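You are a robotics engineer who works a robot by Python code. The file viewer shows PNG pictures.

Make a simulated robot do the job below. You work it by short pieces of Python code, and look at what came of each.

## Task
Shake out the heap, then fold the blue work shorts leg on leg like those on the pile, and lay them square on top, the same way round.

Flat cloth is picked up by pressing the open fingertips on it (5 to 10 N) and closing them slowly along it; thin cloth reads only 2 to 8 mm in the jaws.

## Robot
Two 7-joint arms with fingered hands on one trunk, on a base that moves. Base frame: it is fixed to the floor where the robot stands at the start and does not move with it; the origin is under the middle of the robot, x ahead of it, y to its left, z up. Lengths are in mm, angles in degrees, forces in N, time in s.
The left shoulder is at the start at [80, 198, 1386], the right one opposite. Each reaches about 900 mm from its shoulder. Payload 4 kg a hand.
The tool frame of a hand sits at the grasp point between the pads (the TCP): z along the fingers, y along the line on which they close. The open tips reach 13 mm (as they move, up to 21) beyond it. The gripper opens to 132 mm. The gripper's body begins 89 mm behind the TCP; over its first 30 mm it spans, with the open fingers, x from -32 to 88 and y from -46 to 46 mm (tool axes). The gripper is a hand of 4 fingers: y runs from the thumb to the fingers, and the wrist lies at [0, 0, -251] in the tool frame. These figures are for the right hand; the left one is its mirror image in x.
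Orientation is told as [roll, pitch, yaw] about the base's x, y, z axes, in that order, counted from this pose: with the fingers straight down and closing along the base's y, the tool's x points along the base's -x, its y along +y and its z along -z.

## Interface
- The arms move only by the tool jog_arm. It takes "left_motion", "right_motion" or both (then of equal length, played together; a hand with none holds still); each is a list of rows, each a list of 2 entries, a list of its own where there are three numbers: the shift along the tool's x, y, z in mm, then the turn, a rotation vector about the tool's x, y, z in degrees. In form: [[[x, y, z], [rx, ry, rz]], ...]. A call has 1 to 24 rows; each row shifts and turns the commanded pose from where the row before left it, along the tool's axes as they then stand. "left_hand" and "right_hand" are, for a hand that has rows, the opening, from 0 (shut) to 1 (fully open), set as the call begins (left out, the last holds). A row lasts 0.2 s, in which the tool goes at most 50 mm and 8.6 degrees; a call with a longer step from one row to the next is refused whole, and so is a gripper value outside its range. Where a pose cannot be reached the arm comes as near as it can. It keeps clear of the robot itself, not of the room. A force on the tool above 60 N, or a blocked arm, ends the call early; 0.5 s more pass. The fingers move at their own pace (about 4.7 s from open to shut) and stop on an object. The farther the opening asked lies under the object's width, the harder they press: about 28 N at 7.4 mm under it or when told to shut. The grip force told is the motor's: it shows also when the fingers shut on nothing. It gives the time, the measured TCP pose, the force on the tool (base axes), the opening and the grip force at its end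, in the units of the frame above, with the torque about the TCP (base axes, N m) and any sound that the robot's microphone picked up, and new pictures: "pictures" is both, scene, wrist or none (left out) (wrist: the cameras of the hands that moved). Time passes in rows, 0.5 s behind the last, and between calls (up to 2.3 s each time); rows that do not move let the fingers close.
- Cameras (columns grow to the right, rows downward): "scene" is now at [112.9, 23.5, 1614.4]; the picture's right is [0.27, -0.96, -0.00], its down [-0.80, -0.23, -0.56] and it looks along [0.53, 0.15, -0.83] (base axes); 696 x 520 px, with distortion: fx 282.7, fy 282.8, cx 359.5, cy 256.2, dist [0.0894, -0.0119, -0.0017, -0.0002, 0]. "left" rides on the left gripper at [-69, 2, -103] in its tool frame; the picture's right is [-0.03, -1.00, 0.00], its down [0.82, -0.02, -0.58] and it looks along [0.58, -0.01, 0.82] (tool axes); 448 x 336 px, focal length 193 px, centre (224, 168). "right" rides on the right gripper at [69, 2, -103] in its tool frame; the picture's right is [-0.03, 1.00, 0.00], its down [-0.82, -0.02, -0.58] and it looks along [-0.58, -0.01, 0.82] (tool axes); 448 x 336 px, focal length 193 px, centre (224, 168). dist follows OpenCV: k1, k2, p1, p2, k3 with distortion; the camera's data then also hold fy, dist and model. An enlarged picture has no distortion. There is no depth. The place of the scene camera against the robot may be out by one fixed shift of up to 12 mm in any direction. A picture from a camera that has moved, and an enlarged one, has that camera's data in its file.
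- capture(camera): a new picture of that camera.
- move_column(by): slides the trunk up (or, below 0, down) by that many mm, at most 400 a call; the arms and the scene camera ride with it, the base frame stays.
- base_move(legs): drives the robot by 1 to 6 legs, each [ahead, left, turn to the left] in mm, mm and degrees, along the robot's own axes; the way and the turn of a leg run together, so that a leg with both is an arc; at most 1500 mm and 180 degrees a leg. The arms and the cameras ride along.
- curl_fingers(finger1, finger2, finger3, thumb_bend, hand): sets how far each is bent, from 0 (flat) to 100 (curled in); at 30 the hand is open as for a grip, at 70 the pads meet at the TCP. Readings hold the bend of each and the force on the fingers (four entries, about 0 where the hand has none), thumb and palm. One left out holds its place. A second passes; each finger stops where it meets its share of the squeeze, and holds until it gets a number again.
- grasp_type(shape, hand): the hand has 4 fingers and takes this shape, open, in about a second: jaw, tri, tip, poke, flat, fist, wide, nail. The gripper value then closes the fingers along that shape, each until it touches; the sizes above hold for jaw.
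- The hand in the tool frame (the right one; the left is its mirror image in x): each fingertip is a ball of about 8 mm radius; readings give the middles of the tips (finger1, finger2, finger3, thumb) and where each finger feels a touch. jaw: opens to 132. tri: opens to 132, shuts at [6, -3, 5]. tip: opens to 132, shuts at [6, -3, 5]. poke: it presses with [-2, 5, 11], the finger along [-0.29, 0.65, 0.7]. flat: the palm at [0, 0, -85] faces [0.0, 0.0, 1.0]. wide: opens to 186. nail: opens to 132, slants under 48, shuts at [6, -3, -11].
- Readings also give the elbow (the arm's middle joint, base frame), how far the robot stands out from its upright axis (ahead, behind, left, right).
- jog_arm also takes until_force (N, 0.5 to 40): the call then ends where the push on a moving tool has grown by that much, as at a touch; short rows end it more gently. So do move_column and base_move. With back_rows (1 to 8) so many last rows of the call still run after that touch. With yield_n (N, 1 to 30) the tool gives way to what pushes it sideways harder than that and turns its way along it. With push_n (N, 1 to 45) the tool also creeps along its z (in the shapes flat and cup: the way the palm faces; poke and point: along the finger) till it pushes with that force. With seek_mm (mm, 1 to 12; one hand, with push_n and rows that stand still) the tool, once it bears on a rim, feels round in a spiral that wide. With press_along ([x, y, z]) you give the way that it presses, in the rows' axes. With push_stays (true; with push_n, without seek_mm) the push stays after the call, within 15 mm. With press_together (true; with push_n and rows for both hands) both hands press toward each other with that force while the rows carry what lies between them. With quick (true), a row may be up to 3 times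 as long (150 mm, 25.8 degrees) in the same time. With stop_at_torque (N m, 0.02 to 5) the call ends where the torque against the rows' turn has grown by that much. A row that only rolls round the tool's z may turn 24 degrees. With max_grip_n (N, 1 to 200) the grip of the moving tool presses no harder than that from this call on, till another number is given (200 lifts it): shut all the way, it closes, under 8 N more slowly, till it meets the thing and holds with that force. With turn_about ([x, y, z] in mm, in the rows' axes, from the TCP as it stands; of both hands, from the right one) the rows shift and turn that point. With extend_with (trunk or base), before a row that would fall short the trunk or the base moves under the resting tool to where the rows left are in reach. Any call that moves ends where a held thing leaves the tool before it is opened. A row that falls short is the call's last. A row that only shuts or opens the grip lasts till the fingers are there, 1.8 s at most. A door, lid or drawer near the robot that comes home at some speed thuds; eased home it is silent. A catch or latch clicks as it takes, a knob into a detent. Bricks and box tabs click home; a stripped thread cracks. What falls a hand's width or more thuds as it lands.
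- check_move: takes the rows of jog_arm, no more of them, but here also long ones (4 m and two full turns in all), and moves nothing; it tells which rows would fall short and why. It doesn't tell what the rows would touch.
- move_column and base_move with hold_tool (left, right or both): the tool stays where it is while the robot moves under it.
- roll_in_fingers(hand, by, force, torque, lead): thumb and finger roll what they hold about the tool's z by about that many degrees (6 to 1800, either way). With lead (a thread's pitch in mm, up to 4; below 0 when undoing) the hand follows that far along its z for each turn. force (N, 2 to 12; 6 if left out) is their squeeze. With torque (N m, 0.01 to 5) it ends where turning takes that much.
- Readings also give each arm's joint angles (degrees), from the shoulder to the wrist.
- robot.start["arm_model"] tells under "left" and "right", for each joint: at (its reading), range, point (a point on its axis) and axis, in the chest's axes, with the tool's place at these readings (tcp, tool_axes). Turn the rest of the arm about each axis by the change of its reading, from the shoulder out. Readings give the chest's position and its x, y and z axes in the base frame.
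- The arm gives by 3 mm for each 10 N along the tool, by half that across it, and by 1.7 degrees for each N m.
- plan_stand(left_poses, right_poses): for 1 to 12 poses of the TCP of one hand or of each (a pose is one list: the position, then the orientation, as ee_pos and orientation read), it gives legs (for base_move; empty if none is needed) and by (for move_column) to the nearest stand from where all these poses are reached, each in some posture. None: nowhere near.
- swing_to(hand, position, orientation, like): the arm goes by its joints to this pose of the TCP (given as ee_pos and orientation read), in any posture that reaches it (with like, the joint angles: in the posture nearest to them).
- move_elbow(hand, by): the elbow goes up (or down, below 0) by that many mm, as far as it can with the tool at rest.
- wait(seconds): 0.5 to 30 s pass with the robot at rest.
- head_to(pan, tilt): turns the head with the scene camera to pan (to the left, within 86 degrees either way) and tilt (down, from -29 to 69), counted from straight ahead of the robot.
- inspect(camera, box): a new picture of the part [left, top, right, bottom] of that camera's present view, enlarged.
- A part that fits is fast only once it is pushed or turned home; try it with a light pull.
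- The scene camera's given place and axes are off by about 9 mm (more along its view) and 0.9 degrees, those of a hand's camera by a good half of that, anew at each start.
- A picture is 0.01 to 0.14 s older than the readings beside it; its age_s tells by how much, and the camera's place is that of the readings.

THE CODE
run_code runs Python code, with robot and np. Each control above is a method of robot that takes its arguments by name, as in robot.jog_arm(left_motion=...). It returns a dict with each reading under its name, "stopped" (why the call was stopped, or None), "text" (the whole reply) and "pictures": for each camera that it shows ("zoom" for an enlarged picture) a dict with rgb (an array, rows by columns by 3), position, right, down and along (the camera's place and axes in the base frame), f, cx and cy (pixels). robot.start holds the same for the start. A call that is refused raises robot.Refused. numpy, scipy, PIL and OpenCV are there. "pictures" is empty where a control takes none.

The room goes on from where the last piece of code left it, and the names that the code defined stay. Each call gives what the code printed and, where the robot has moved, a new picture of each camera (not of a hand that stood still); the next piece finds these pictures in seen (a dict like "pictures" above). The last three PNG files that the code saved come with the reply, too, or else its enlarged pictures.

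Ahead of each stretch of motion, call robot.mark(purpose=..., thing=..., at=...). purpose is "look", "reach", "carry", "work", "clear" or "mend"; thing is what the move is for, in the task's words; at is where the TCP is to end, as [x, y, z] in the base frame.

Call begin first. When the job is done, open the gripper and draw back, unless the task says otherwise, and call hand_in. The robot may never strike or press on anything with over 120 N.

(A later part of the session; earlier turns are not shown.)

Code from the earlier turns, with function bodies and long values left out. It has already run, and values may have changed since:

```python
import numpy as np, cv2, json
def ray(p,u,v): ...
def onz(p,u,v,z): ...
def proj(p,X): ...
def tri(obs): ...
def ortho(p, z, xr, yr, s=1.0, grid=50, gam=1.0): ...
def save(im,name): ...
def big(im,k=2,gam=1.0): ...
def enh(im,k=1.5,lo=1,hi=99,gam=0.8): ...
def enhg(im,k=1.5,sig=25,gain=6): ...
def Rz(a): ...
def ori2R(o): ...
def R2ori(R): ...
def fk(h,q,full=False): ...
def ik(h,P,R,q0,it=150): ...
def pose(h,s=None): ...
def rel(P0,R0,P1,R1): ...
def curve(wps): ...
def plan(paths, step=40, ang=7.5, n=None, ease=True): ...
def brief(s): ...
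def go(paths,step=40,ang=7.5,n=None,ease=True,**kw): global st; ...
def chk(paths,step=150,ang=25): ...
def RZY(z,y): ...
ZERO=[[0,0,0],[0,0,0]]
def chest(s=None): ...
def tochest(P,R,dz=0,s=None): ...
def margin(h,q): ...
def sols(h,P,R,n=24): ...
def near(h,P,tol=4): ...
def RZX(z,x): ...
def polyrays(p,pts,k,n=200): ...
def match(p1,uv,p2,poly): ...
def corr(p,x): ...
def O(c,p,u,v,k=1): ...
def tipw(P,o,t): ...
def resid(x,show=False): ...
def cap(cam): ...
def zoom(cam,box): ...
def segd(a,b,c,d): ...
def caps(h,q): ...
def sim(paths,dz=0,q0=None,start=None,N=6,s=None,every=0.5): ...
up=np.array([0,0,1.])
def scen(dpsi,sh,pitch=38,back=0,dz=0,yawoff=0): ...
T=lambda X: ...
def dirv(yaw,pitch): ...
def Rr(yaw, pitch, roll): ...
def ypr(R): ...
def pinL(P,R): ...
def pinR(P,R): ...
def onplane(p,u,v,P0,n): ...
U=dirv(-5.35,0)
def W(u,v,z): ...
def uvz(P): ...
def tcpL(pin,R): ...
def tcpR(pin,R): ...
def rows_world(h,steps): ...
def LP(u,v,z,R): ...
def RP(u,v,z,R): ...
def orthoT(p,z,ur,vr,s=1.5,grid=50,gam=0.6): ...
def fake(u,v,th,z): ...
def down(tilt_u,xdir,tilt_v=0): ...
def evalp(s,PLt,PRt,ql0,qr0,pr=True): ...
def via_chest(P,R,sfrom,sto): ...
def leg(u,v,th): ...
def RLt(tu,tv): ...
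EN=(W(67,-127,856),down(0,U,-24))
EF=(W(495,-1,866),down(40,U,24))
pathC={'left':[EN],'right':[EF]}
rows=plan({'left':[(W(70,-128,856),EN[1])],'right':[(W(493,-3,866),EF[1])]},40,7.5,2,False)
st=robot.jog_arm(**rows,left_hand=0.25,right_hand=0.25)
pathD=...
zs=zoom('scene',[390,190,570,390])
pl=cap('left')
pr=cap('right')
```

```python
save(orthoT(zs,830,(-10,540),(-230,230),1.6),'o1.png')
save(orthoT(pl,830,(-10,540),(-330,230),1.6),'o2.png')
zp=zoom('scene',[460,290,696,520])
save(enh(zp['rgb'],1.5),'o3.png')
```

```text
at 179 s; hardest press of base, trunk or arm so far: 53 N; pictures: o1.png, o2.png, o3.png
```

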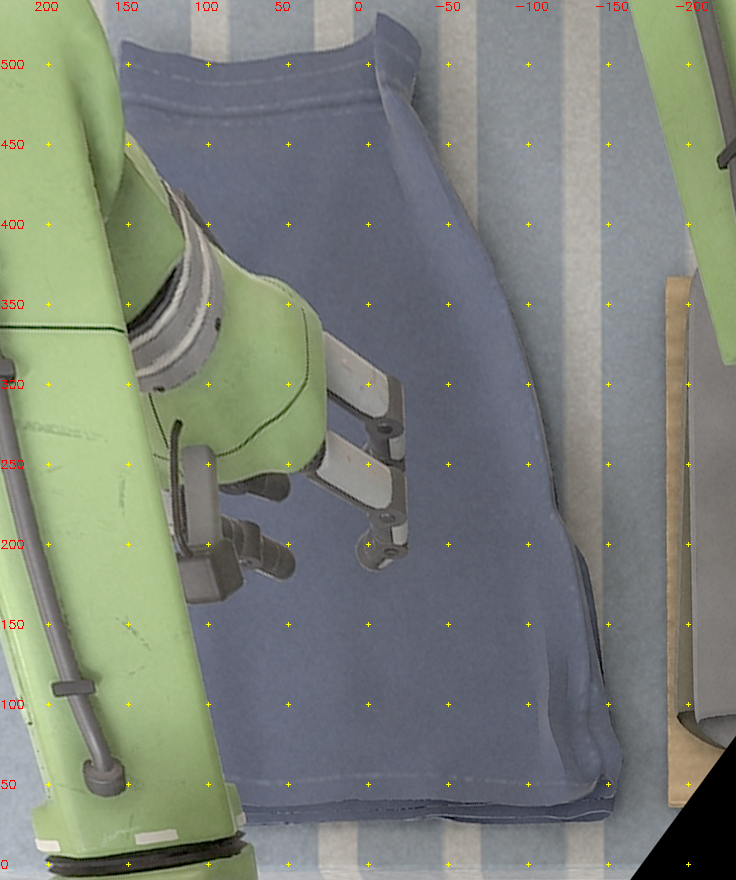

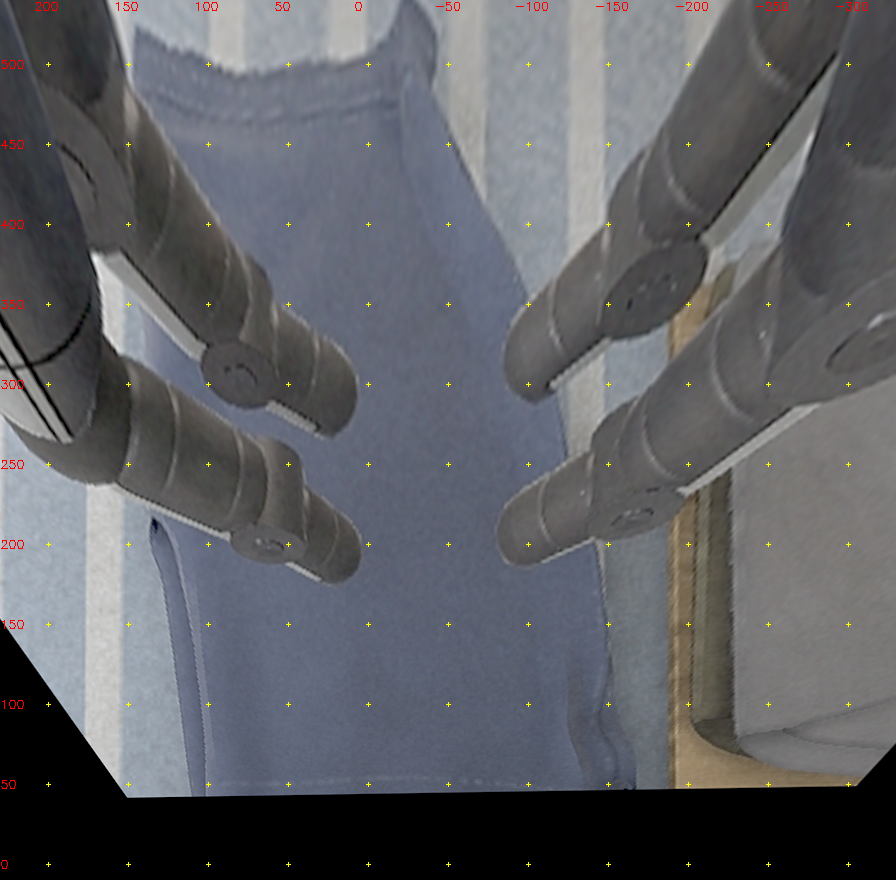

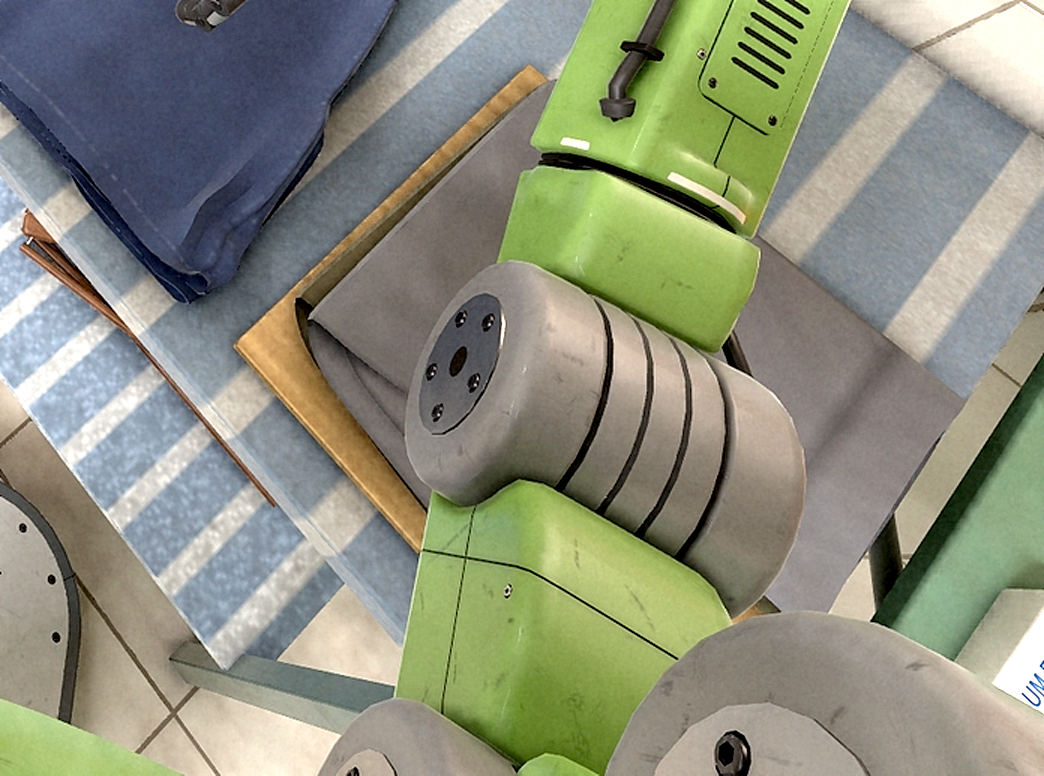

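```python
import os,glob
print(os.getcwd(),sorted(glob.glob('*.png'),key=os.path.getmtime)[-40:])
p0=robot.start['pictures']['scene']
save(enh(p0['rgb'],2),'o1.png')
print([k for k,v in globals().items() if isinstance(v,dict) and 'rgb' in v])
```

```text
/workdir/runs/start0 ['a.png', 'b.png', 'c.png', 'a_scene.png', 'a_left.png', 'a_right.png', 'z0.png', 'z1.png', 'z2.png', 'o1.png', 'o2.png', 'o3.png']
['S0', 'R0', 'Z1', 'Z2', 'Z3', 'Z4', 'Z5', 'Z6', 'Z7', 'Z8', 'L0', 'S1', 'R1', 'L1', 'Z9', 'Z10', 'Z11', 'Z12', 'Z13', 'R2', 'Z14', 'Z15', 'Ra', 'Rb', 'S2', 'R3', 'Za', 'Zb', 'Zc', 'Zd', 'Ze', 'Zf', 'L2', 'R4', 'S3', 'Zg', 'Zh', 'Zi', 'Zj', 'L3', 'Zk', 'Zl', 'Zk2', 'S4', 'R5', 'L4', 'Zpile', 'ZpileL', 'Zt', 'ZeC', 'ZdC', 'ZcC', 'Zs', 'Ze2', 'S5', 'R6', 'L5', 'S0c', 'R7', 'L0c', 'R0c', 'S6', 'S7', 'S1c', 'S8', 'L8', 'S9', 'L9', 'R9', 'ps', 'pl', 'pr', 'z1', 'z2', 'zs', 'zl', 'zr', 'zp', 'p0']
at 179 s; hardest press of base, trunk or arm so far: 53 N; pictures: o1.png
```

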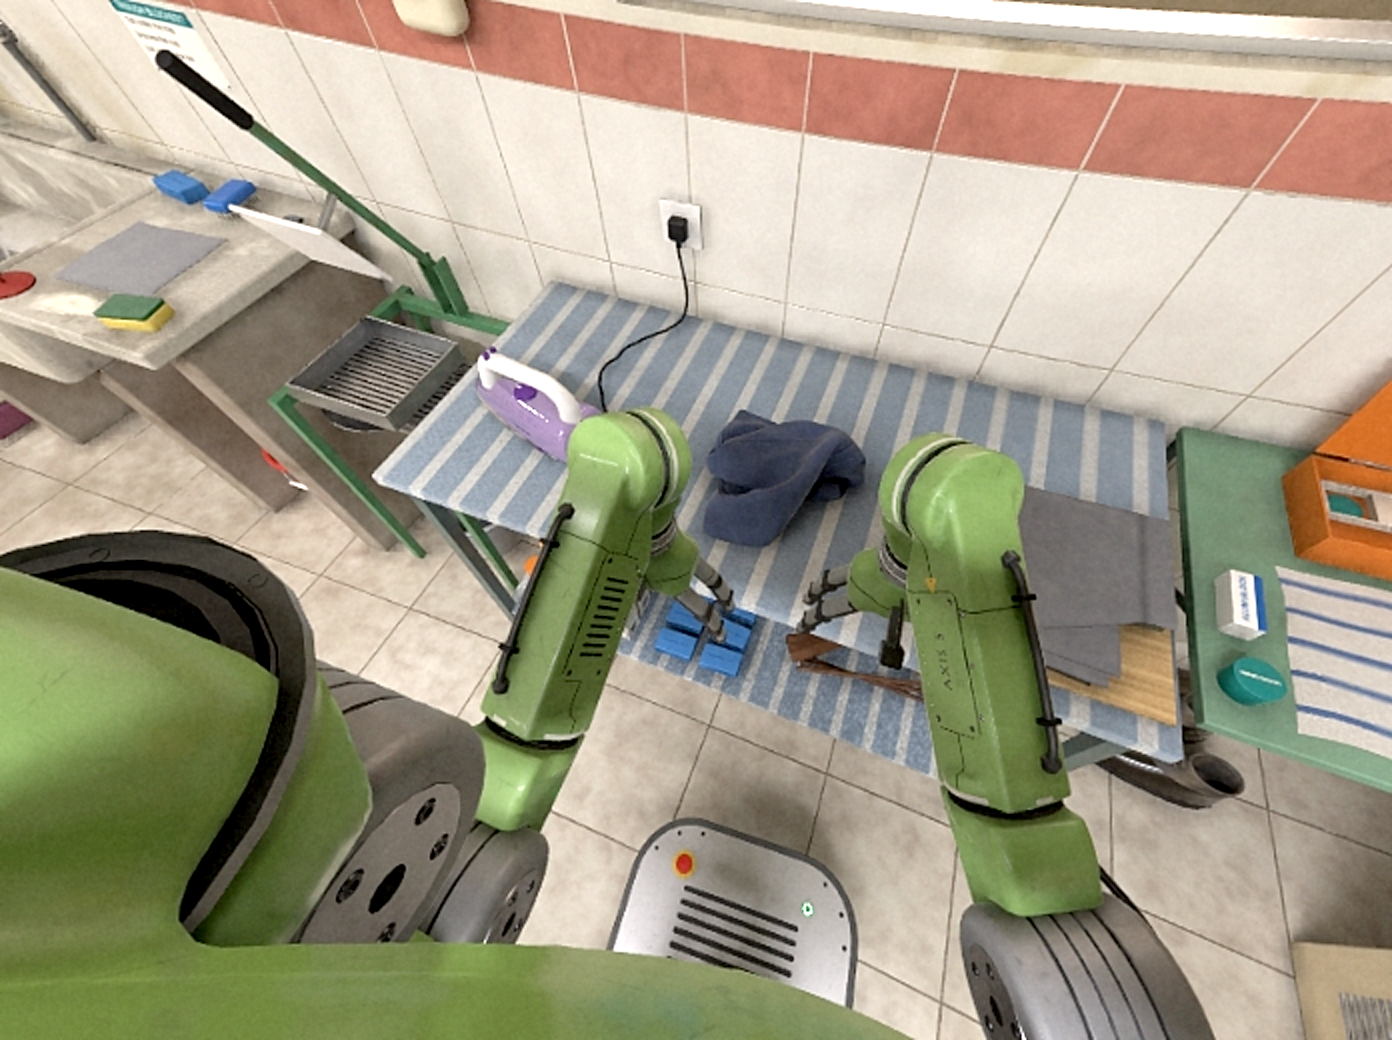

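```python
def dn(xd,tu=0,tv=0): return down(tu,xd,tv)
def hx(a): return Rz(a)@U   # tool x direction, angle from U (ccw)
def trial(u,v,th,zc0=1298,zc1=1425,show=0.5,tl=None):
    s0={**st,**fake(u,v,th,zc0)};s1={**st,**fake(u,v,th,zc1)}
    x,y,hh=st['robot x, y, heading'];b0=uvz(np.array([x,y,0]));t0=hh+5.35
    ql,qr=np.array(st['left_joint angles']),np.array(st['right_joint angles'])
    for k in np.linspace(0,1,5):
        ql,qr=evalp(fake(b0[0]+(u-b0[0])*k,b0[1]+(v-b0[1])*k,t0+(th-t0)*k,zc0),pose('left'),pose('right'),ql,qr,pr=k>0.6)
    print('approach')
    pa={'left':[(W(150,30,985),dn(hx(30),6,-4)),(W(190,65,970),dn(hx(60),4,0)),(W(226,95,930),dn(hx(90))),(W(226,95,840),dn(hx(90)))],
        'right':[(W(360,-130,985),dn(hx(90),20,8)),(W(290,-120,970),dn(hx(180),8,4)),(W(226,-85,930),dn(hx(270))),(W(226,-85,840),dn(hx(270)))]}
    q=sim(pa,q0={'left':ql,'right':qr},start={h:pose(h) for h in pa},s=s0,every=1)
    return q,s0,s1
q,s0,s1=trial(-268,-170,-5)
```

```text
L [-3, -47, 95, 74, 75, -152, -23] 0 [104, 196, -200] R [-18, 13, 63, 30, 20, -81, 142] 0 [279, -131, -166] gap 132 iron 414 low 1036
L [8, -60, 95, 88, 76, -153, -23] 0 [59, 194, -201] R [-28, 22, 56, 25, 19, -78, 140] 0 [286, -86, -153] gap 132 iron 414 low 1035
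approach
0.00  l [8, -60, 95, 88, 76, -153, -23] el[59, 194, -201] r [-28, 22, 56, 25, 19, -78, 140] el[286, -86, -153] gap 132 wr-fore low 1020
1.00  l [10, -49, 95, 77, 77, -161, 9] el[97, 201, -201] r [-29, 18, 62, 30, 34, -108, 57] el[275, -90, -151] gap 139 fore-fore low 1035
2.00  l [13, -36, 93, 63, 67, -156, 29] el[139, 211, -197] r [-32, 17, 61, 35, 47, -130, -15] el[265, -80, -162] gap 97 cam-cam low 1027
3.00  l [16, -21, 85, 48, 59, -146, 48] el[181, 226, -197] r [-39, 18, 49, 44, 57, -144, -89] el[250, -59, -193] gap 37 cam-wr low 988
3.83  l [16, -19, 71, 54, 49, -134, 39] el[174, 224, -235] BODY r [-39, 19, 36, 49, 47, -131, -99] el[244, -64, -226] gap 38 cam-wr low 917
4.00  l [16, -18, 67, 55, 47, -130, 36] el[172, 224, -243] BODY r [-39, 19, 33, 49, 45, -127, -101] el[243, -65, -232] gap 38 cam-wr low 898
at 179 s; hardest press of base, trunk or arm so far: 53 N; pictures: none, as the robot has not moved
```

```python
def pair(cu,cv,z,rot,half=90,tL=(0,0),tR=(0,0)):
    # rot: clockwise turn (deg) of the line; 0 = left hand at +v
    d=hx(90-rot);c=W(cu,cv,z)
    return (c+d*half,dn(d,*tL)),(c-d*half,dn(-d,*tR))
def mk(lst): return {'left':[a for a,b in lst],'right':[b for a,b in lst]}
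def rest(q,s1,lst,z0=967):
    a,b=pair(226,5,z0,0)
    return sim(mk(lst),q0=q,start={'left':a,'right':b},s=s1,every=1)
lst=[pair(226,5,1100,0,tL=(6,0),tR=(6,0)),
     pair(226,-120,1155,25,tL=(12,-8),tR=(10,0)),
     pair(222,-320,1158,62,tL=(18,-22),tR=(10,-5)),
     pair(218,-485,1140,90,tL=(22,-32),tR=(10,-12)),
     pair(218,-350,1005,90,tL=(18,-32),tR=(5,-5)),
     pair(218,-210,875,90,tL=(12,-32),tR=(0,0))]
q1=rest(q,s1,lst)
```

```text
0.00  l [16, -18, 67, 55, 47, -130, 36] el[172, 224, -243] BODY r [-39, 19, 33, 49, 45, -127, -101] el[243, -65, -232] gap 38 cam-wr low 1025
0.17  l [16, -20, 72, 55, 50, -134, 39] el[171, 224, -233] BODY r [-39, 18, 37, 50, 48, -132, -98] el[242, -65, -225] gap 37 cam-wr low 1053
1.00  l [17, -27, 91, 54, 61, -148, 49] el[166, 223, -189] r [-41, 14, 55, 49, 58, -150, -85] el[239, -61, -188] gap 37 cam-wr low 1157
2.00  l [1, -20, 92, 54, 69, -149, 43] el[192, 200, -175] r [-31, -17, 90, 53, 66, -161, -60] el[182, -135, -174] gap 49 cam-wr low 1188
2.33  l [-6, -15, 84, 58, 66, -143, 35] el[206, 183, -188] r [-26, -28, 95, 61, 68, -164, -51] el[159, -158, -181] ERR2 gap 47 cam-wr low 1175
2.50  l [-11, -10, 79, 59, 63, -139, 31] el[216, 171, -192] r [-23, -33, 95, 67, 68, -164, -48] el[146, -170, -188] ERR6 gap 47 cam-wr low 1171
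2.67  l [-15, -5, 74, 59, 60, -135, 27] el[227, 157, -195] r [-19, -38, 95, 72, 68, -164, -46] el[133, -179, -193] ERR9 gap 47 cam-wr low 1168
2.83  l [-19, 0, 69, 59, 58, -131, 21] el[238, 142, -196] r [-15, -41, 95, 76, 67, -164, -44] el[123, -186, -196] ERR10 gap 47 cam-wr low 1167
3.00  l [-22, 4, 64, 58, 55, -126, 16] el[247, 128, -196] r [-11, -43, 95, 79, 67, -164, -42] el[117, -190, -198] ERR11 gap 47 cam-wr low 1165
3.17  l [-26, 9, 59, 57, 51, -121, 12] el[255, 110, -195] r [-8, -45, 95, 80, 67, -164, -41] el[113, -193, -199] ERR9 gap 43 cam-wr low 1164
3.33  l [-30, 15, 53, 55, 47, -115, 8] el[263, 90, -190] r [-3, -45, 95, 80, 66, -164, -41] el[111, -196, -199] ERR6 gap 39 cam-wr low 1164
3.50  l [-34, 21, 47, 52, 43, -109, 3] el[270, 69, -184] r [1, -45, 95, 80, 66, -164, -41] el[113, -198, -199] ERR3 gap 36 cam-wr low 1164
4.00  l [-39, 31, 36, 48, 36, -94, -12] el[278, 38, -177] r [7, -42, 90, 82, 61, -161, -37] el[116, -202, -211] gap 35 cam-wr low 1152
4.50  l [-34, 21, 37, 53, 40, -93, -17] el[263, 73, -215] r [0, -41, 81, 83, 57, -154, -34] el[105, -198, -232] BODY gap 35 cam-wr low 1122
4.67  l [-31, 16, 37, 56, 42, -92, -21] el[253, 92, -232] r [-5, -40, 76, 84, 54, -150, -32] el[100, -196, -243] BODY gap 34 cam-wr low 1095
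4.83  l [-28, 12, 36, 59, 43, -91, -25] el[243, 109, -247] r [-10, -38, 71, 84, 51, -145, -31] el[98, -195, -253] BODY gap 34 cam-wr low 1067
5.00  l [-25, 9, 35, 60, 45, -89, -29] el[234, 123, -259] r [-13, -36, 67, 82, 49, -141, -29] el[98, -193, -260] BODY gap 34 cam-wr low 1043
5.17  l [-23, 8, 34, 60, 46, -88, -33] el[228, 135, -267] r [-17, -34, 64, 81, 47, -137, -28] el[100, -191, -266] BODY gap 34 cam-wr low 1021
5.33  l [-20, 7, 33, 60, 48, -87, -37] el[224, 145, -273] r [-20, -31, 61, 78, 45, -133, -27] el[104, -189, -272] BODY gap 34 cam-wr low 1000
5.50  l [-17, 6, 31, 60, 50, -87, -41] el[220, 154, -279] r [-23, -29, 58, 75, 43, -129, -26] el[109, -185, -277] BODY gap 35 cam-wr low 978
5.67  l [-14, 6, 29, 59, 51, -86, -46] el[218, 163, -284] r [-26, -25, 54, 72, 42, -125, -26] el[116, -180, -281] BODY gap 35 cam-wr low 957
5.83  l [-11, 6, 27, 57, 53, -85, -51] el[217, 171, -287] r [-29, -22, 51, 69, 40, -121, -25] el[124, -173, -285] BODY gap 35 cam-wr low 936
6.00  l [-8, 7, 25, 55, 54, -84, -56] el[218, 178, -290] r [-31, -18, 47, 65, 39, -116, -25] el[133, -165, -288] BODY gap 35 cam-wr low 915
at 179 s; hardest press of base, trunk or arm so far: 53 N; pictures: none, as the robot has not moved
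```

```python
import time,itertools
def score(paths,start,q0,s,N=4):
    q={h:np.array(q0[h],float) for h in q0}
    cs={h:curve([start[h]]+list(w)) for h,w in paths.items()};m=len(paths['left'])
    E=0;G=1e9;B=1e9;Q4=1e9;Q6=0;Q7=0
    for x in np.linspace(0,m,m*N+1):
        for h in cs:
            P,R=cs[h](np.array([x]));q[h],e=ik(h,*tochest(P[0],R[0].as_matrix(),0,s),q[h]);E=max(E,e)
            el=fk(h,q[h],True)[2][3];B=min(B,max(el[0]-165,(el[2]+222)));Q4=min(Q4,q[h][2]);Q6=max(Q6,abs(q[h][5]));Q7=max(Q7,abs(q[h][6]))
        G=min(G,min(segd(a[1],a[2],b[1],b[2])-a[3]-b[3] for a in caps('left',q['left']) for b in caps('right',q['right'])))
    return dict(err=round(E),gap=round(G),body=round(B),q3=round(Q4),q6=round(Q6),q7=round(Q7)),q
qL=np.array([-22,4,64,58,55,-126,16.]);qR=np.array([-11,-20,85,55,67,-155,-42.])
t=time.time()
for (u,v,th) in itertools.product((-310,-350),(-100,-180,-260),(-10,-25,-40)):
    s1={**st,**fake(u,v,th,1425)}
    a,b=pair(218,-485,1140,90,tL=(22,-30),tR=(15,-12))
    lst=[pair(218,-350,1005,90,tL=(18,-30),tR=(8,-5)),pair(218,-210,875,90,tL=(14,-30),tR=(0,0))]
    r,qq=score(mk(lst),{'left':a,'right':b},{'left':qL,'right':qR},s1,2)
    print(u,v,th,r)
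print(time.time()-t)
```

```text
-310 -100 -10 {'err': 0, 'gap': 32, 'body': -22, 'q3': 18, 'q6': 150, 'q7': 54}
-310 -100 -25 {'err': 0, 'gap': 32, 'body': 22, 'q3': 26, 'q6': 146, 'q7': 54}
-310 -100 -40 {'err': 0, 'gap': 32, 'body': -15, 'q3': 26, 'q6': 140, 'q7': 58}
-310 -180 -10 {'err': 0, 'gap': 30, 'body': -23, 'q3': 23, 'q6': 151, 'q7': 58}
-310 -180 -25 {'err': 0, 'gap': 24, 'body': 13, 'q3': 29, 'q6': 148, 'q7': 58}
-310 -180 -40 {'err': 0, 'gap': 12, 'body': -32, 'q3': 22, 'q6': 142, 'q7': 61}
-310 -260 -10 {'err': 0, 'gap': 10, 'body': -13, 'q3': 25, 'q6': 152, 'q7': 64}
-310 -260 -25 {'err': 0, 'gap': 0, 'body': 4, 'q3': 29, 'q6': 149, 'q7': 65}
-310 -260 -40 {'err': 0, 'gap': -17, 'body': -39, 'q3': 9, 'q6': 143, 'q7': 68}
-350 -100 -10 {'err': 0, 'gap': 32, 'body': 16, 'q3': -3, 'q6': 147, 'q7': 59}
-350 -100 -25 {'err': 0, 'gap': 32, 'body': 56, 'q3': 22, 'q6': 142, 'q7': 56}
-350 -100 -40 {'err': 0, 'gap': 32, 'body': 19, 'q3': 14, 'q6': 134, 'q7': 60}
-350 -180 -10 {'err': 0, 'gap': 28, 'body': 13, 'q3': 16, 'q6': 149, 'q7': 63}
-350 -180 -25 {'err': 0, 'gap': 22, 'body': 46, 'q3': 24, 'q6': 144, 'q7': 61}
-350 -180 -40 {'err': 0, 'gap': 11, 'body': 0, 'q3': 3, 'q6': 137, 'q7': 62}
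-350 -260 -10 {'err': 0, 'gap': 9, 'body': 14, 'q3': 18, 'q6': 150, 'q7': 68}
-350 -260 -25 {'err': 0, 'gap': 0, 'body': 41, 'q3': 15, 'q6': 145, 'q7': 67}
-350 -260 -40 {'err': 18, 'gap': -9, 'body': -11, 'q3': -14, 'q6': 139, 'q7': 69}
0.32846570014953613
at 179 s; hardest press of base, trunk or arm so far: 53 N; pictures: none, as the robot has not moved
```

```python
def full(u,v,th3,th4,half=92,pr=True):
    s0={**st,**fake(u,v,th3,1298)};s1={**st,**fake(u,v,th3,1425)};s2={**st,**fake(u,v,th4,1425)}
    start={h:via_chest(*pose(h),st,s0) for h in('left','right')}
    print({h:uvz(start[h][0]).round() for h in start})
    a,b=pair(226,6,840,0,half)
    pa={'left':[(W(175,10,985),dn(hx(15),6,-4)),(W(205,65,970),dn(hx(55),4,0)),(a[0]+up*90,a[1]),a],
        'right':[(W(350,-190,985),dn(hx(80),20,6)),(W(280,-135,970),dn(hx(175),8,2)),(b[0]+up*90,b[1]),b]}
    q0={h:st[h+'_joint angles'] for h in start}
    q=sim(pa,q0=q0,start=start,s=s0,every=1)
    print('lift');a,b=pair(226,6,967,0,half)
    lst=[pair(226,6,1070,0,half,tL=(5,2),tR=(5,0)),pair(240,-10,1158,10,half,tL=(14,4),tR=(14,0))]
    q=sim(mk(lst),q0=q,start={'left':a,'right':b},s=s1,every=1)
    start={h:via_chest(*p,s1,s2) for h,p in zip(('left','right'),lst[-1])}
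    print('turned',{h:uvz(start[h][0]).round() for h in start})
    lst=[pair(218,-485,1145,90,half,tL=(20,-28),tR=(14,-12)),pair(218,-350,1005,90,half,tL=(16,-28),tR=(8,-8)),pair(218,-210,875,90,half,tL=(12,-28),tR=(0,-5))]
    q=sim(mk(lst),q0=q,start=start,s=s2,every=0.5)
full(-320,-110,20,-23)
```

```text
{'left': array([151., -40., 986.]), 'right': array([ 423., -233.,  987.])}
0.00  l [-32, -3, 79, 40, 66, -141, -36] el[218, 112, -171] r [16, -8, 77, 42, 24, -87, 142] el[221, -238, -191] gap 126 wr-fore low 1021
1.00  l [-29, 0, 81, 34, 56, -138, -12] el[229, 112, -158] r [13, -6, 78, 44, 43, -118, 56] el[229, -233, -183] gap 140 wr-fore low 1036
2.00  l [-24, 10, 76, 23, 48, -132, 18] el[260, 115, -141] r [4, -6, 74, 50, 56, -143, -12] el[232, -207, -194] gap 99 cam-cam low 1027
3.00  l [-21, 21, 65, 13, 43, -124, 44] el[294, 116, -131] r [-4, -2, 60, 60, 73, -163, -82] el[232, -186, -227] gap 41 cam-wr low 988
4.00  l [-21, 21, 52, 17, 35, -110, 36] el[295, 116, -172] r [-4, 4, 33, 73, 56, -143, -99] el[221, -187, -280] gap 41 cam-wr low 898
lift
0.00  l [-21, 21, 52, 17, 35, -110, 36] el[295, 116, -172] r [-4, 4, 33, 73, 56, -143, -99] el[221, -187, -280] gap 41 cam-wr low 1025
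1.00  l [-22, 14, 71, 19, 40, -123, 44] el[274, 120, -142] r [-6, -4, 58, 69, 71, -163, -82] el[222, -184, -238] gap 38 cam-wr low 1125
2.00  l [-25, 17, 76, 22, 39, -126, 38] el[274, 108, -117] r [-6, -16, 82, 64, 67, -164, -74] el[201, -184, -196] gap 36 cam-wr low 1167
turned {'left': array([ 231., -363., 1158.]), 'right': array([  84., -474., 1158.])}
0.00  l [-25, 17, 76, 22, 39, -126, 38] el[274, 108, -117] r [-6, -16, 82, 64, 67, -164, -74] el[201, -184, -196] gap 36 cam-wr low 1167
0.50  l [-25, 36, 49, 24, 31, -104, 12] el[322, 81, -112] r [-6, -9, 76, 64, 60, -156, -64] el[219, -183, -200] gap 33 cam-wr low 1163
1.00  l [-23, 37, 41, 30, 32, -91, -13] el[331, 91, -130] r [-7, -8, 72, 65, 52, -148, -52] el[222, -180, -207] gap 45 cam-wr low 1156
1.50  l [-18, 26, 45, 35, 36, -90, -18] el[310, 121, -172] r [-13, -10, 66, 66, 47, -142, -49] el[208, -167, -227] gap 43 cam-wr low 1130
1.83  l [-13, 14, 47, 41, 39, -88, -25] el[280, 151, -211] r [-21, -11, 60, 66, 41, -135, -46] el[190, -155, -248] BODY gap 41 cam-wr low 1072
2.00  l [-11, 11, 47, 43, 40, -87, -28] el[268, 162, -225] r [-24, -10, 57, 65, 39, -131, -44] el[185, -150, -254] BODY gap 40 cam-wr low 1047
2.17  l [-8, 8, 46, 44, 41, -86, -32] el[258, 172, -235] r [-27, -9, 54, 63, 38, -128, -43] el[185, -144, -258] BODY gap 38 fore-fore low 1025
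2.33  l [-6, 6, 45, 45, 43, -84, -36] el[250, 181, -244] r [-30, -7, 51, 61, 36, -125, -41] el[186, -136, -261] BODY gap 33 fore-fore low 1003
2.50  l [-3, 5, 43, 45, 44, -83, -40] el[243, 189, -252] r [-32, -4, 48, 58, 35, -122, -40] el[189, -128, -263] BODY gap 29 fore-fore low 982
3.00  l [6, 4, 37, 44, 47, -80, -54] el[229, 212, -270] r [-40, 7, 37, 46, 31, -111, -37] el[204, -93, -263] gap 15 fore-fore low 918
at 179 s; hardest press of base, trunk or arm so far: 53 N; pictures: none, as the robot has not moved
```

```python
def full2(u,v,th3,th4,half=92,zc=1425):
    s0={**st,**fake(u,v,th3,1298)};s1={**st,**fake(u,v,th3,zc)};s2={**st,**fake(u,v,th4,zc)}
    start={h:via_chest(*pose(h),st,s0) for h in('left','right')}
    a,b=pair(226,6,840,0,half)
    pa={'left':[(W(175,10,985),dn(hx(15),6,-4)),(W(205,65,965),dn(hx(55),4,0)),(a[0]+up*70,a[1]),a],
        'right':[(W(350,-190,985),dn(hx(80),24,6)),(W(280,-135,960),dn(hx(175),16,2)),(b[0]+up*70,dn(hx(270),7,0)),b]}
    q0={h:st[h+'_joint angles'] for h in start}
    r1,q=score(pa,start,q0,s0,3)
    a,b=pair(226,6,840+zc-1298,0,half)
    lst=[pair(230,4,1070,0,half,tL=(8,2),tR=(12,0)),pair(250,-10,1158,10,half,tL=(14,4),tR=(22,0))]
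    r2,q=score(mk(lst),{'left':a,'right':b},q,s1,3)
    start={h:via_chest(*p,s1,s2) for h,p in zip(('left','right'),lst[-1])}
    lst=[pair(218,-485,1145,90,half,tL=(20,-30),tR=(14,-12)),pair(218,-350,1005,90,half,tL=(16,-30),tR=(8,-5)),pair(218,-210,875,90,half,tL=(12,-32),tR=(0,0))]
    r3,q=score(mk(lst),start,q,s2,3)
    print(u,v,th3,th4,list(r1.values()),list(r2.values()),list(r3.values()))
for u,v,th3,th4 in itertools.product((-320,-345),(-50,-80,-110),(12,20),(-20,-28)): full2(u,v,th3,th4)
```

```text
-320 -50 12 -20 [0, 41, 40, 45, 144, 142] [0, 37, 32, 45, 151, 111] [0, 29, 19, 17, 151, 93]
-320 -50 12 -28 [0, 41, 40, 45, 144, 142] [0, 37, 32, 45, 151, 111] [0, 33, 32, 33, 151, 93]
-320 -50 20 -20 [0, 41, 16, 46, 148, 142] [0, 37, 10, 46, 154, 109] [0, 33, 10, 16, 154, 91]
-320 -50 20 -28 [0, 41, 16, 46, 148, 142] [0, 37, 10, 46, 154, 109] [0, 36, 10, 33, 154, 91]
-320 -80 12 -20 [0, 41, 47, 45, 142, 142] [0, 37, 38, 45, 149, 108] [0, 29, 15, 30, 149, 90]
-320 -80 12 -28 [0, 41, 47, 45, 142, 142] [0, 37, 38, 45, 149, 108] [0, 33, 35, 38, 149, 90]
-320 -80 20 -20 [0, 41, 23, 47, 146, 142] [0, 37, 17, 47, 153, 107] [0, 33, 16, 29, 153, 88]
-320 -80 20 -28 [0, 41, 23, 47, 146, 142] [0, 37, 17, 47, 153, 107] [0, 36, 17, 37, 153, 88]
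-320 -110 12 -20 [0, 41, 51, 45, 141, 142] [0, 37, 45, 45, 148, 107] [0, 29, 11, 35, 148, 88]
-320 -110 12 -28 [0, 41, 51, 45, 141, 142] [0, 37, 45, 45, 148, 107] [0, 33, 31, 40, 148, 88]
-320 -110 20 -20 [0, 41, 32, 47, 144, 142] [0, 37, 26, 47, 152, 105] [0, 33, 12, 34, 152, 86]
-320 -110 20 -28 [0, 41, 32, 47, 144, 142] [0, 37, 26, 47, 152, 105] [0, 36, 26, 39, 152, 86]
-345 -50 12 -20 [0, 41, 53, 43, 141, 142] [0, 37, 52, 43, 147, 114] [0, 28, 42, -5, 147, 96]
-345 -50 12 -28 [0, 41, 53, 43, 141, 142] [0, 37, 52, 43, 147, 114] [0, 33, 52, 25, 147, 96]
-345 -50 20 -20 [0, 41, 37, 40, 145, 142] [0, 37, 30, 40, 151, 112] [0, 33, 30, -5, 151, 94]
-345 -50 20 -28 [0, 41, 37, 40, 145, 142] [0, 37, 30, 40, 151, 112] [0, 36, 30, 24, 151, 94]
-345 -80 12 -20 [0, 41, 53, 42, 141, 142] [0, 37, 57, 42, 146, 112] [0, 29, 38, 20, 146, 94]
-345 -80 12 -28 [0, 41, 53, 42, 141, 142] [0, 37, 57, 42, 146, 112] [0, 33, 56, 32, 146, 94]
-345 -80 20 -20 [0, 41, 45, 41, 143, 142] [0, 37, 37, 41, 150, 110] [0, 33, 37, 19, 150, 92]
-345 -80 20 -28 [0, 41, 45, 41, 143, 142] [0, 37, 37, 41, 150, 110] [0, 36, 37, 31, 150, 92]
-345 -110 12 -20 [0, 41, 53, 42, 141, 142] [0, 37, 64, 42, 145, 110] [0, 29, 33, 28, 145, 92]
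-345 -110 12 -28 [0, 41, 53, 42, 141, 142] [0, 37, 64, 42, 145, 110] [0, 33, 52, 34, 145, 92]
-345 -110 20 -20 [0, 41, 53, 42, 142, 142] [0, 37, 45, 42, 149, 108] [0, 33, 34, 27, 149, 90]
-345 -110 20 -28 [0, 41, 53, 42, 142, 142] [0, 37, 45, 42, 149, 108] [0, 37, 45, 33, 149, 90]
at 179 s; hardest press of base, trunk or arm so far: 53 N; pictures: none, as the robot has not moved
```

```python
L=leg(-325,-90,15);print(L)
robot.mark(purpose='reach',thing='blue work shorts (line of the cross fold)',at=W(226,98,840).round().tolist())
st=robot.base_move(legs=[L]);brief(st)
x,y,hh=st['robot x, y, heading'];print(uvz(np.array([x,y,0])),hh+5.35,[uvz(pose(h)[0]).round() for h in('left','right')])
ps=cap('scene');pl=cap('left'); pr=cap('right')
save(enh(ps['rgb'][130:500,330:696],3),'z0.png');save(enh(pl['rgb'],2),'z1.png');save(enh(pr['rgb'],2),'z2.png')
```

```text
[39.3665420636249, 123.1135855907284, -22.75]
t 181.6 stopped None chest z 1297.5 base [130.0, -62.2, 9.3]
left [606.5, -79.3, 984.4] [10.4, 7.7, 152.8] F [2.2, 0.9, 0.3] w 32.2 grip 0.0 [0.1, 0.0, 0.1, 0.0, 0.1, 0.1] q [-31.7, -3.2, 79.7, 40.2, 66.3, -141.0, -36.3]
right [838.9, -318.5, 984.5] [-17.3, 34.2, 141.6] F [-0.3, 0.3, -0.6] w 31.9 grip 0.0 [0.0, 0.0, 0.1, 0.0, 0.2, 0.0] q [16.0, -7.6, 77.2, 42.0, 23.8, -87.5, 142.0]
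['hardest press of base, trunk or arm so far: 53 N', 'stops so far: 3']
[-326.3472458   -93.03373128    0.        ] 14.65 [array([150., -66., 984.]), array([ 403., -282.,  984.])]
at 182 s; hardest press of base, trunk or arm so far: 53 N; pictures: scene, right, left, z0.png, z1.png, z2.png
```

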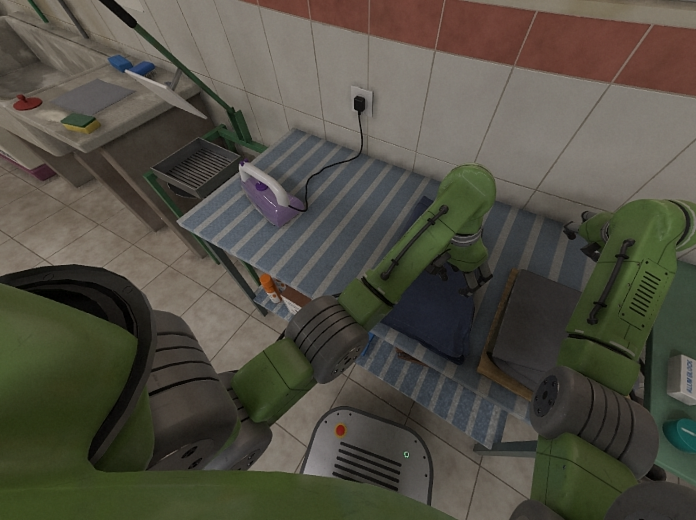

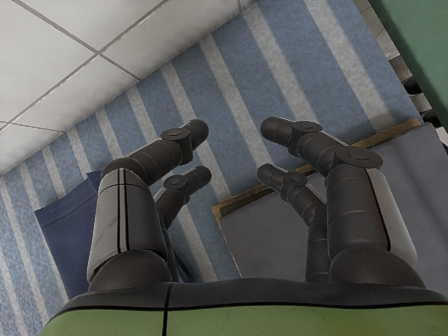

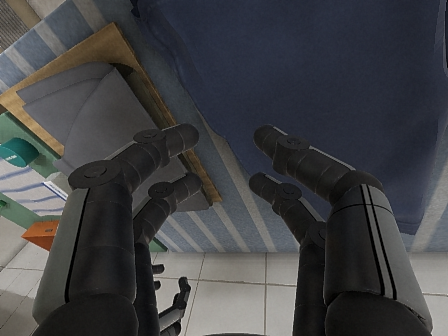

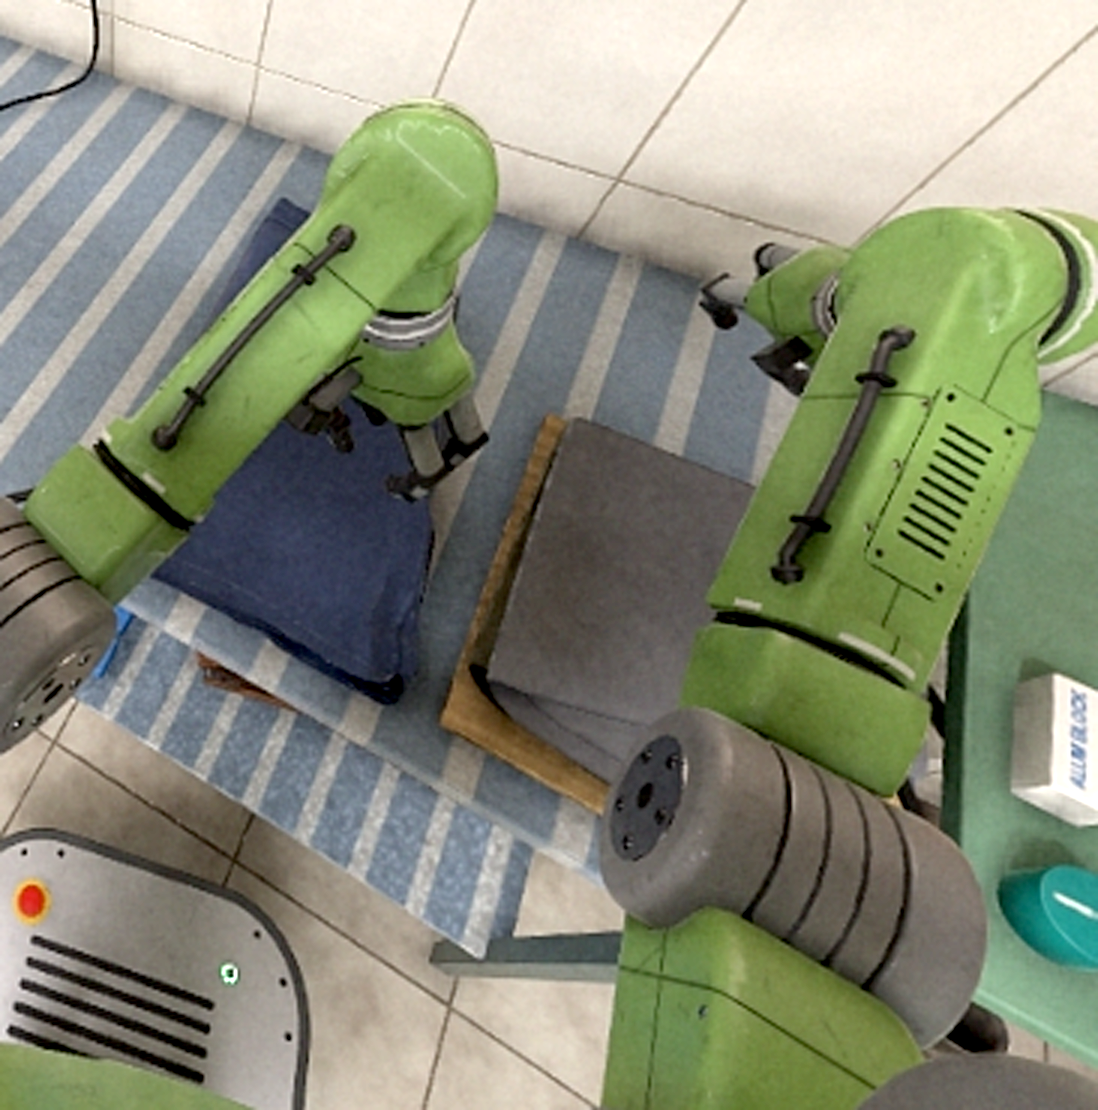

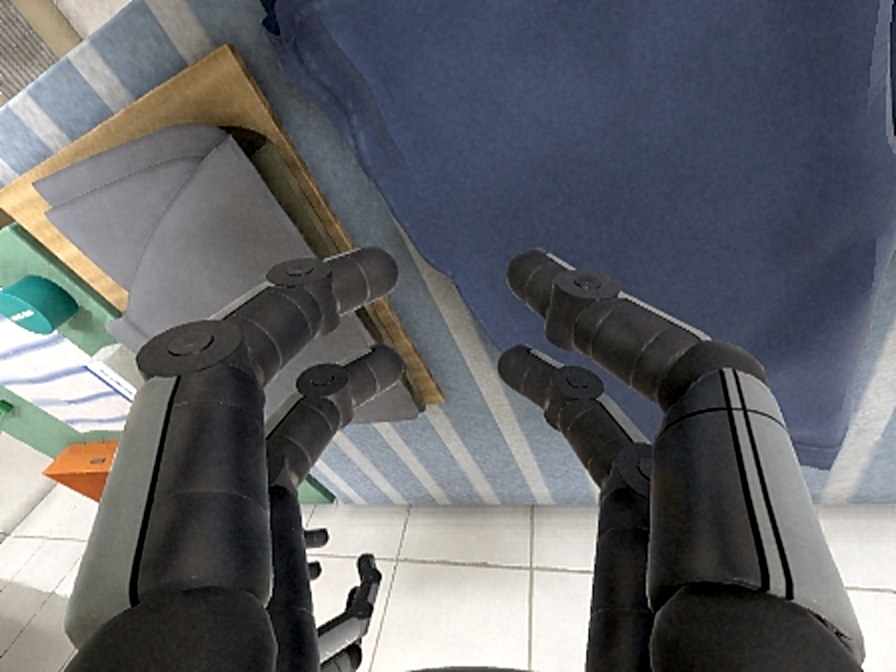

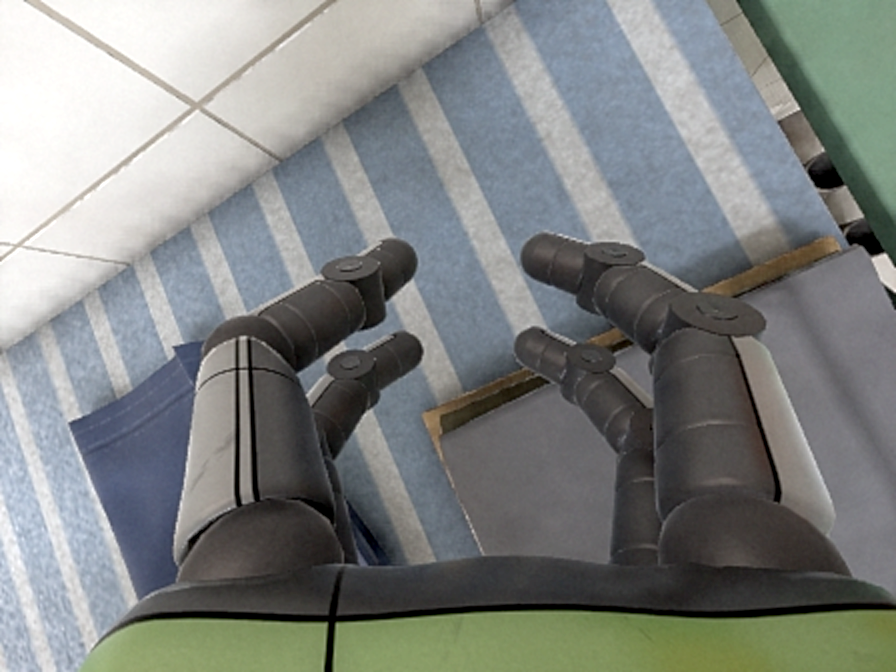

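```python
REF={'s':ps,'l':pl,'r':pr}
zsP=zoom('scene',[470,250,640,420]);REF['zs']=zsP
a=orthoT(zsP,855,(20,400),(-510,-160),1.7);b=orthoT(pl,855,(20,400),(-510,-160),1.7);c=orthoT(pr,855,(20,400),(-510,-160),1.7)
save(np.hstack([a,b,c]),'o1.png')
def sc(x,y): return (330+x/3,130+y/3)
def T(obs):
    r=tri(obs);print(r if not isinstance(r,tuple) else (uvz(r[0]).round(),r[1:]), uvz(r).round() if not isinstance(r,tuple) else '')
```

```text
at 182 s; hardest press of base, trunk or arm so far: 53 N; pictures: o1.png
```

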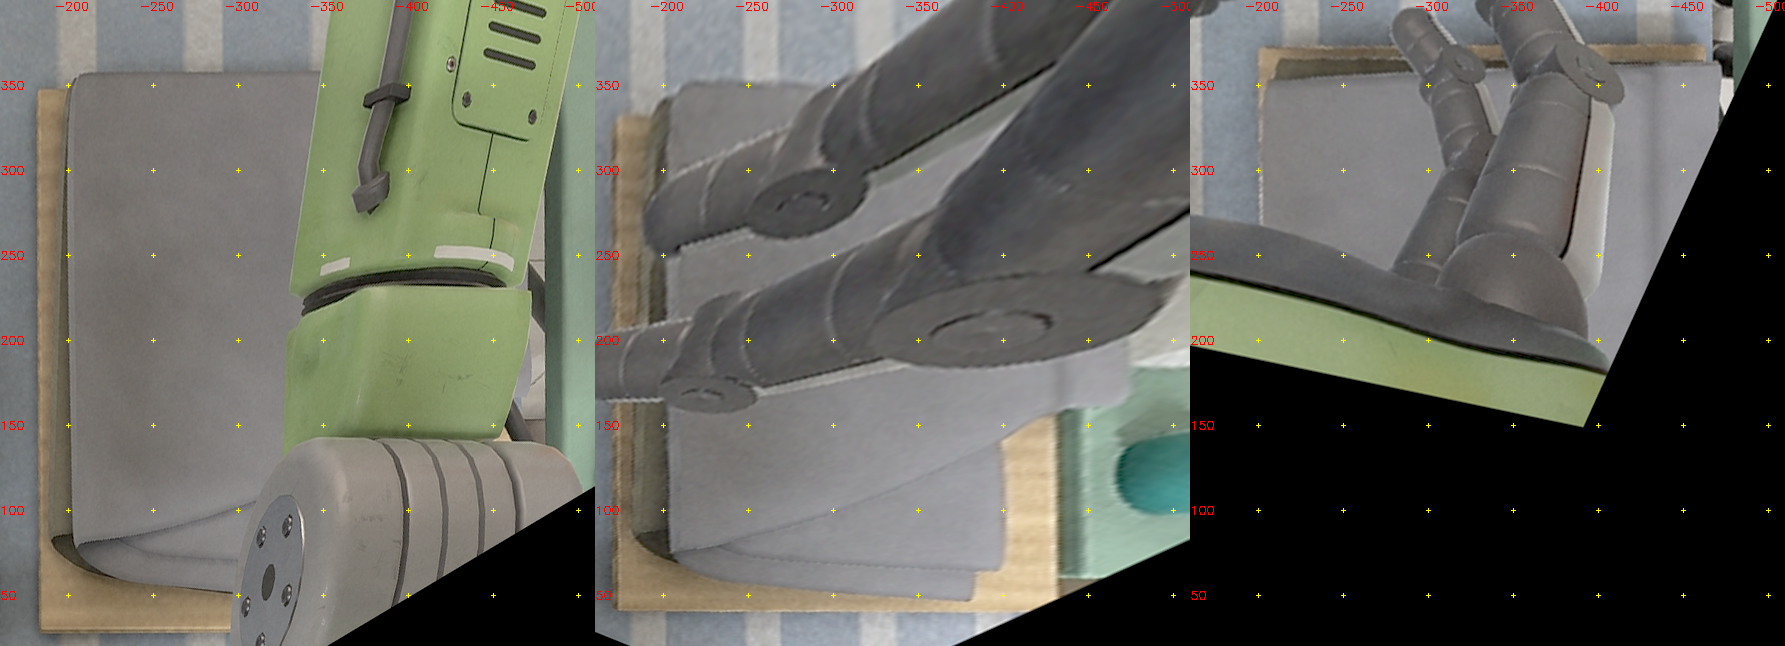

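```python
UF=227
pa={'left':[(W(178,-10,982),dn(hx(15),6,-4)),(W(207,55,965),dn(hx(55),4,0)),(W(UF,97,915),dn(hx(90)))],
    'right':[(W(345,-215,985),dn(hx(72),24,6)),(W(280,-145,960),dn(hx(172),16,2)),(W(UF,-87,915),dn(hx(270),7,0))]}
q=sim(pa,every=1)
rows=plan(pa,40,14,None,True);print(len(rows['left_motion']))
r=robot.check_move(**plan(pa,150,25,None,False));print(r['text'])
```

```text
0.00  l [-32, -3, 80, 40, 66, -141, -36] el[218, 112, -171] r [16, -7, 77, 42, 24, -87, 142] el[221, -239, -191] gap 125 wr-fore low 1021
1.00  l [-29, -1, 82, 34, 55, -137, -8] el[227, 116, -159] r [12, -7, 78, 46, 41, -113, 57] el[227, -229, -188] gap 137 wr-fore low 1035
2.00  l [-22, 7, 79, 24, 48, -132, 21] el[254, 125, -145] r [0, -9, 71, 58, 45, -130, -20] el[216, -197, -213] gap 94 cam-cam low 1015
3.00  l [-17, 16, 68, 15, 43, -123, 45] el[286, 133, -143] r [-9, -4, 57, 65, 54, -144, -100] el[219, -175, -241] gap 42 cam-wr low 974
23
every row is in reach
left fingertips at the last pose, as now bent (base frame): [[720.0, 55.0, 910.0], [724.0, 91.0, 911.0], [675.0, 95.0, 909.0], [673.0, 59.0, 910.0]]
right fingertips at the last pose, as now bent (base frame): [[656.0, -124.0, 906.0], [659.0, -88.0, 907.0], [709.0, -92.0, 914.0], [704.0, -128.0, 912.0]]
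at 182 s; hardest press of base, trunk or arm so far: 53 N; pictures: scene
```

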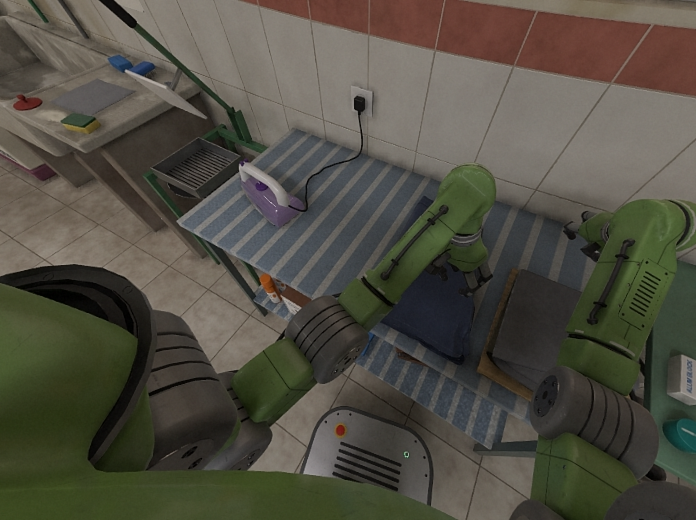

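```python
robot.mark(purpose='reach',thing='blue work shorts (line of the cross fold)',at=W(UF,97,840).round().tolist())
st=robot.jog_arm(**rows,left_hand=0.45,right_hand=0.45,quick=True);brief(st)
print([uvz(pose(h)[0]).round(1) for h in('left','right')],[st[h+'_elbow'] for h in('left','right')])
ps=cap('scene');pl=cap('left'); pr=cap('right')
save(enh(ps['rgb'][130:500,330:696],3),'z0.png');save(np.hstack([enh(pl['rgb'],2),enh(pr['rgb'],2)]),'z1.png')
save(np.hstack([orthoT(pl,828,(100,350),(20,220),3),orthoT(pr,828,(100,350),(-200,0),3)]),'z2.png')
```

```text
t 186.7 stopped None chest z 1295.1 base [130.0, -62.1, 9.3]
left [698.6, 76.1, 914.5] [0.0, -0.1, -95.4] F [1.3, 1.2, -1.0] w 58.9 grip 0.0 [0.0, 0.0, 0.0, 0.0, 0.1, 0.0] q [-17.2, 15.8, 69.5, 13.6, 42.4, -122.4, 44.7]
right [681.1, -108.1, 915.1] [-7.0, 0.3, 84.5] F [-0.8, 0.4, -0.9] w 58.6 grip 0.0 [0.0, 0.0, 0.0, 0.1, 0.0, 0.1] q [-9.4, -7.2, 63.3, 59.9, 51.4, -141.1, -102.2]
["left joints allow a turn about the tool's z of: [240.0, -130.0]", "right joints allow a turn about the tool's z of: [290.0, -80.0]", 'hardest press of base, trunk or arm so far: 53 N', 'stops so far: 3']
[array([226.9,  97.7, 914.5]), array([226.6, -87.3, 915.1])] [[391.0, 118.0, 1156.0], [373.0, -198.0, 1065.0]]
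at 187 s; hardest press of base, trunk or arm so far: 53 N; pictures: scene, right, left, z0.png, z1.png, z2.png
```

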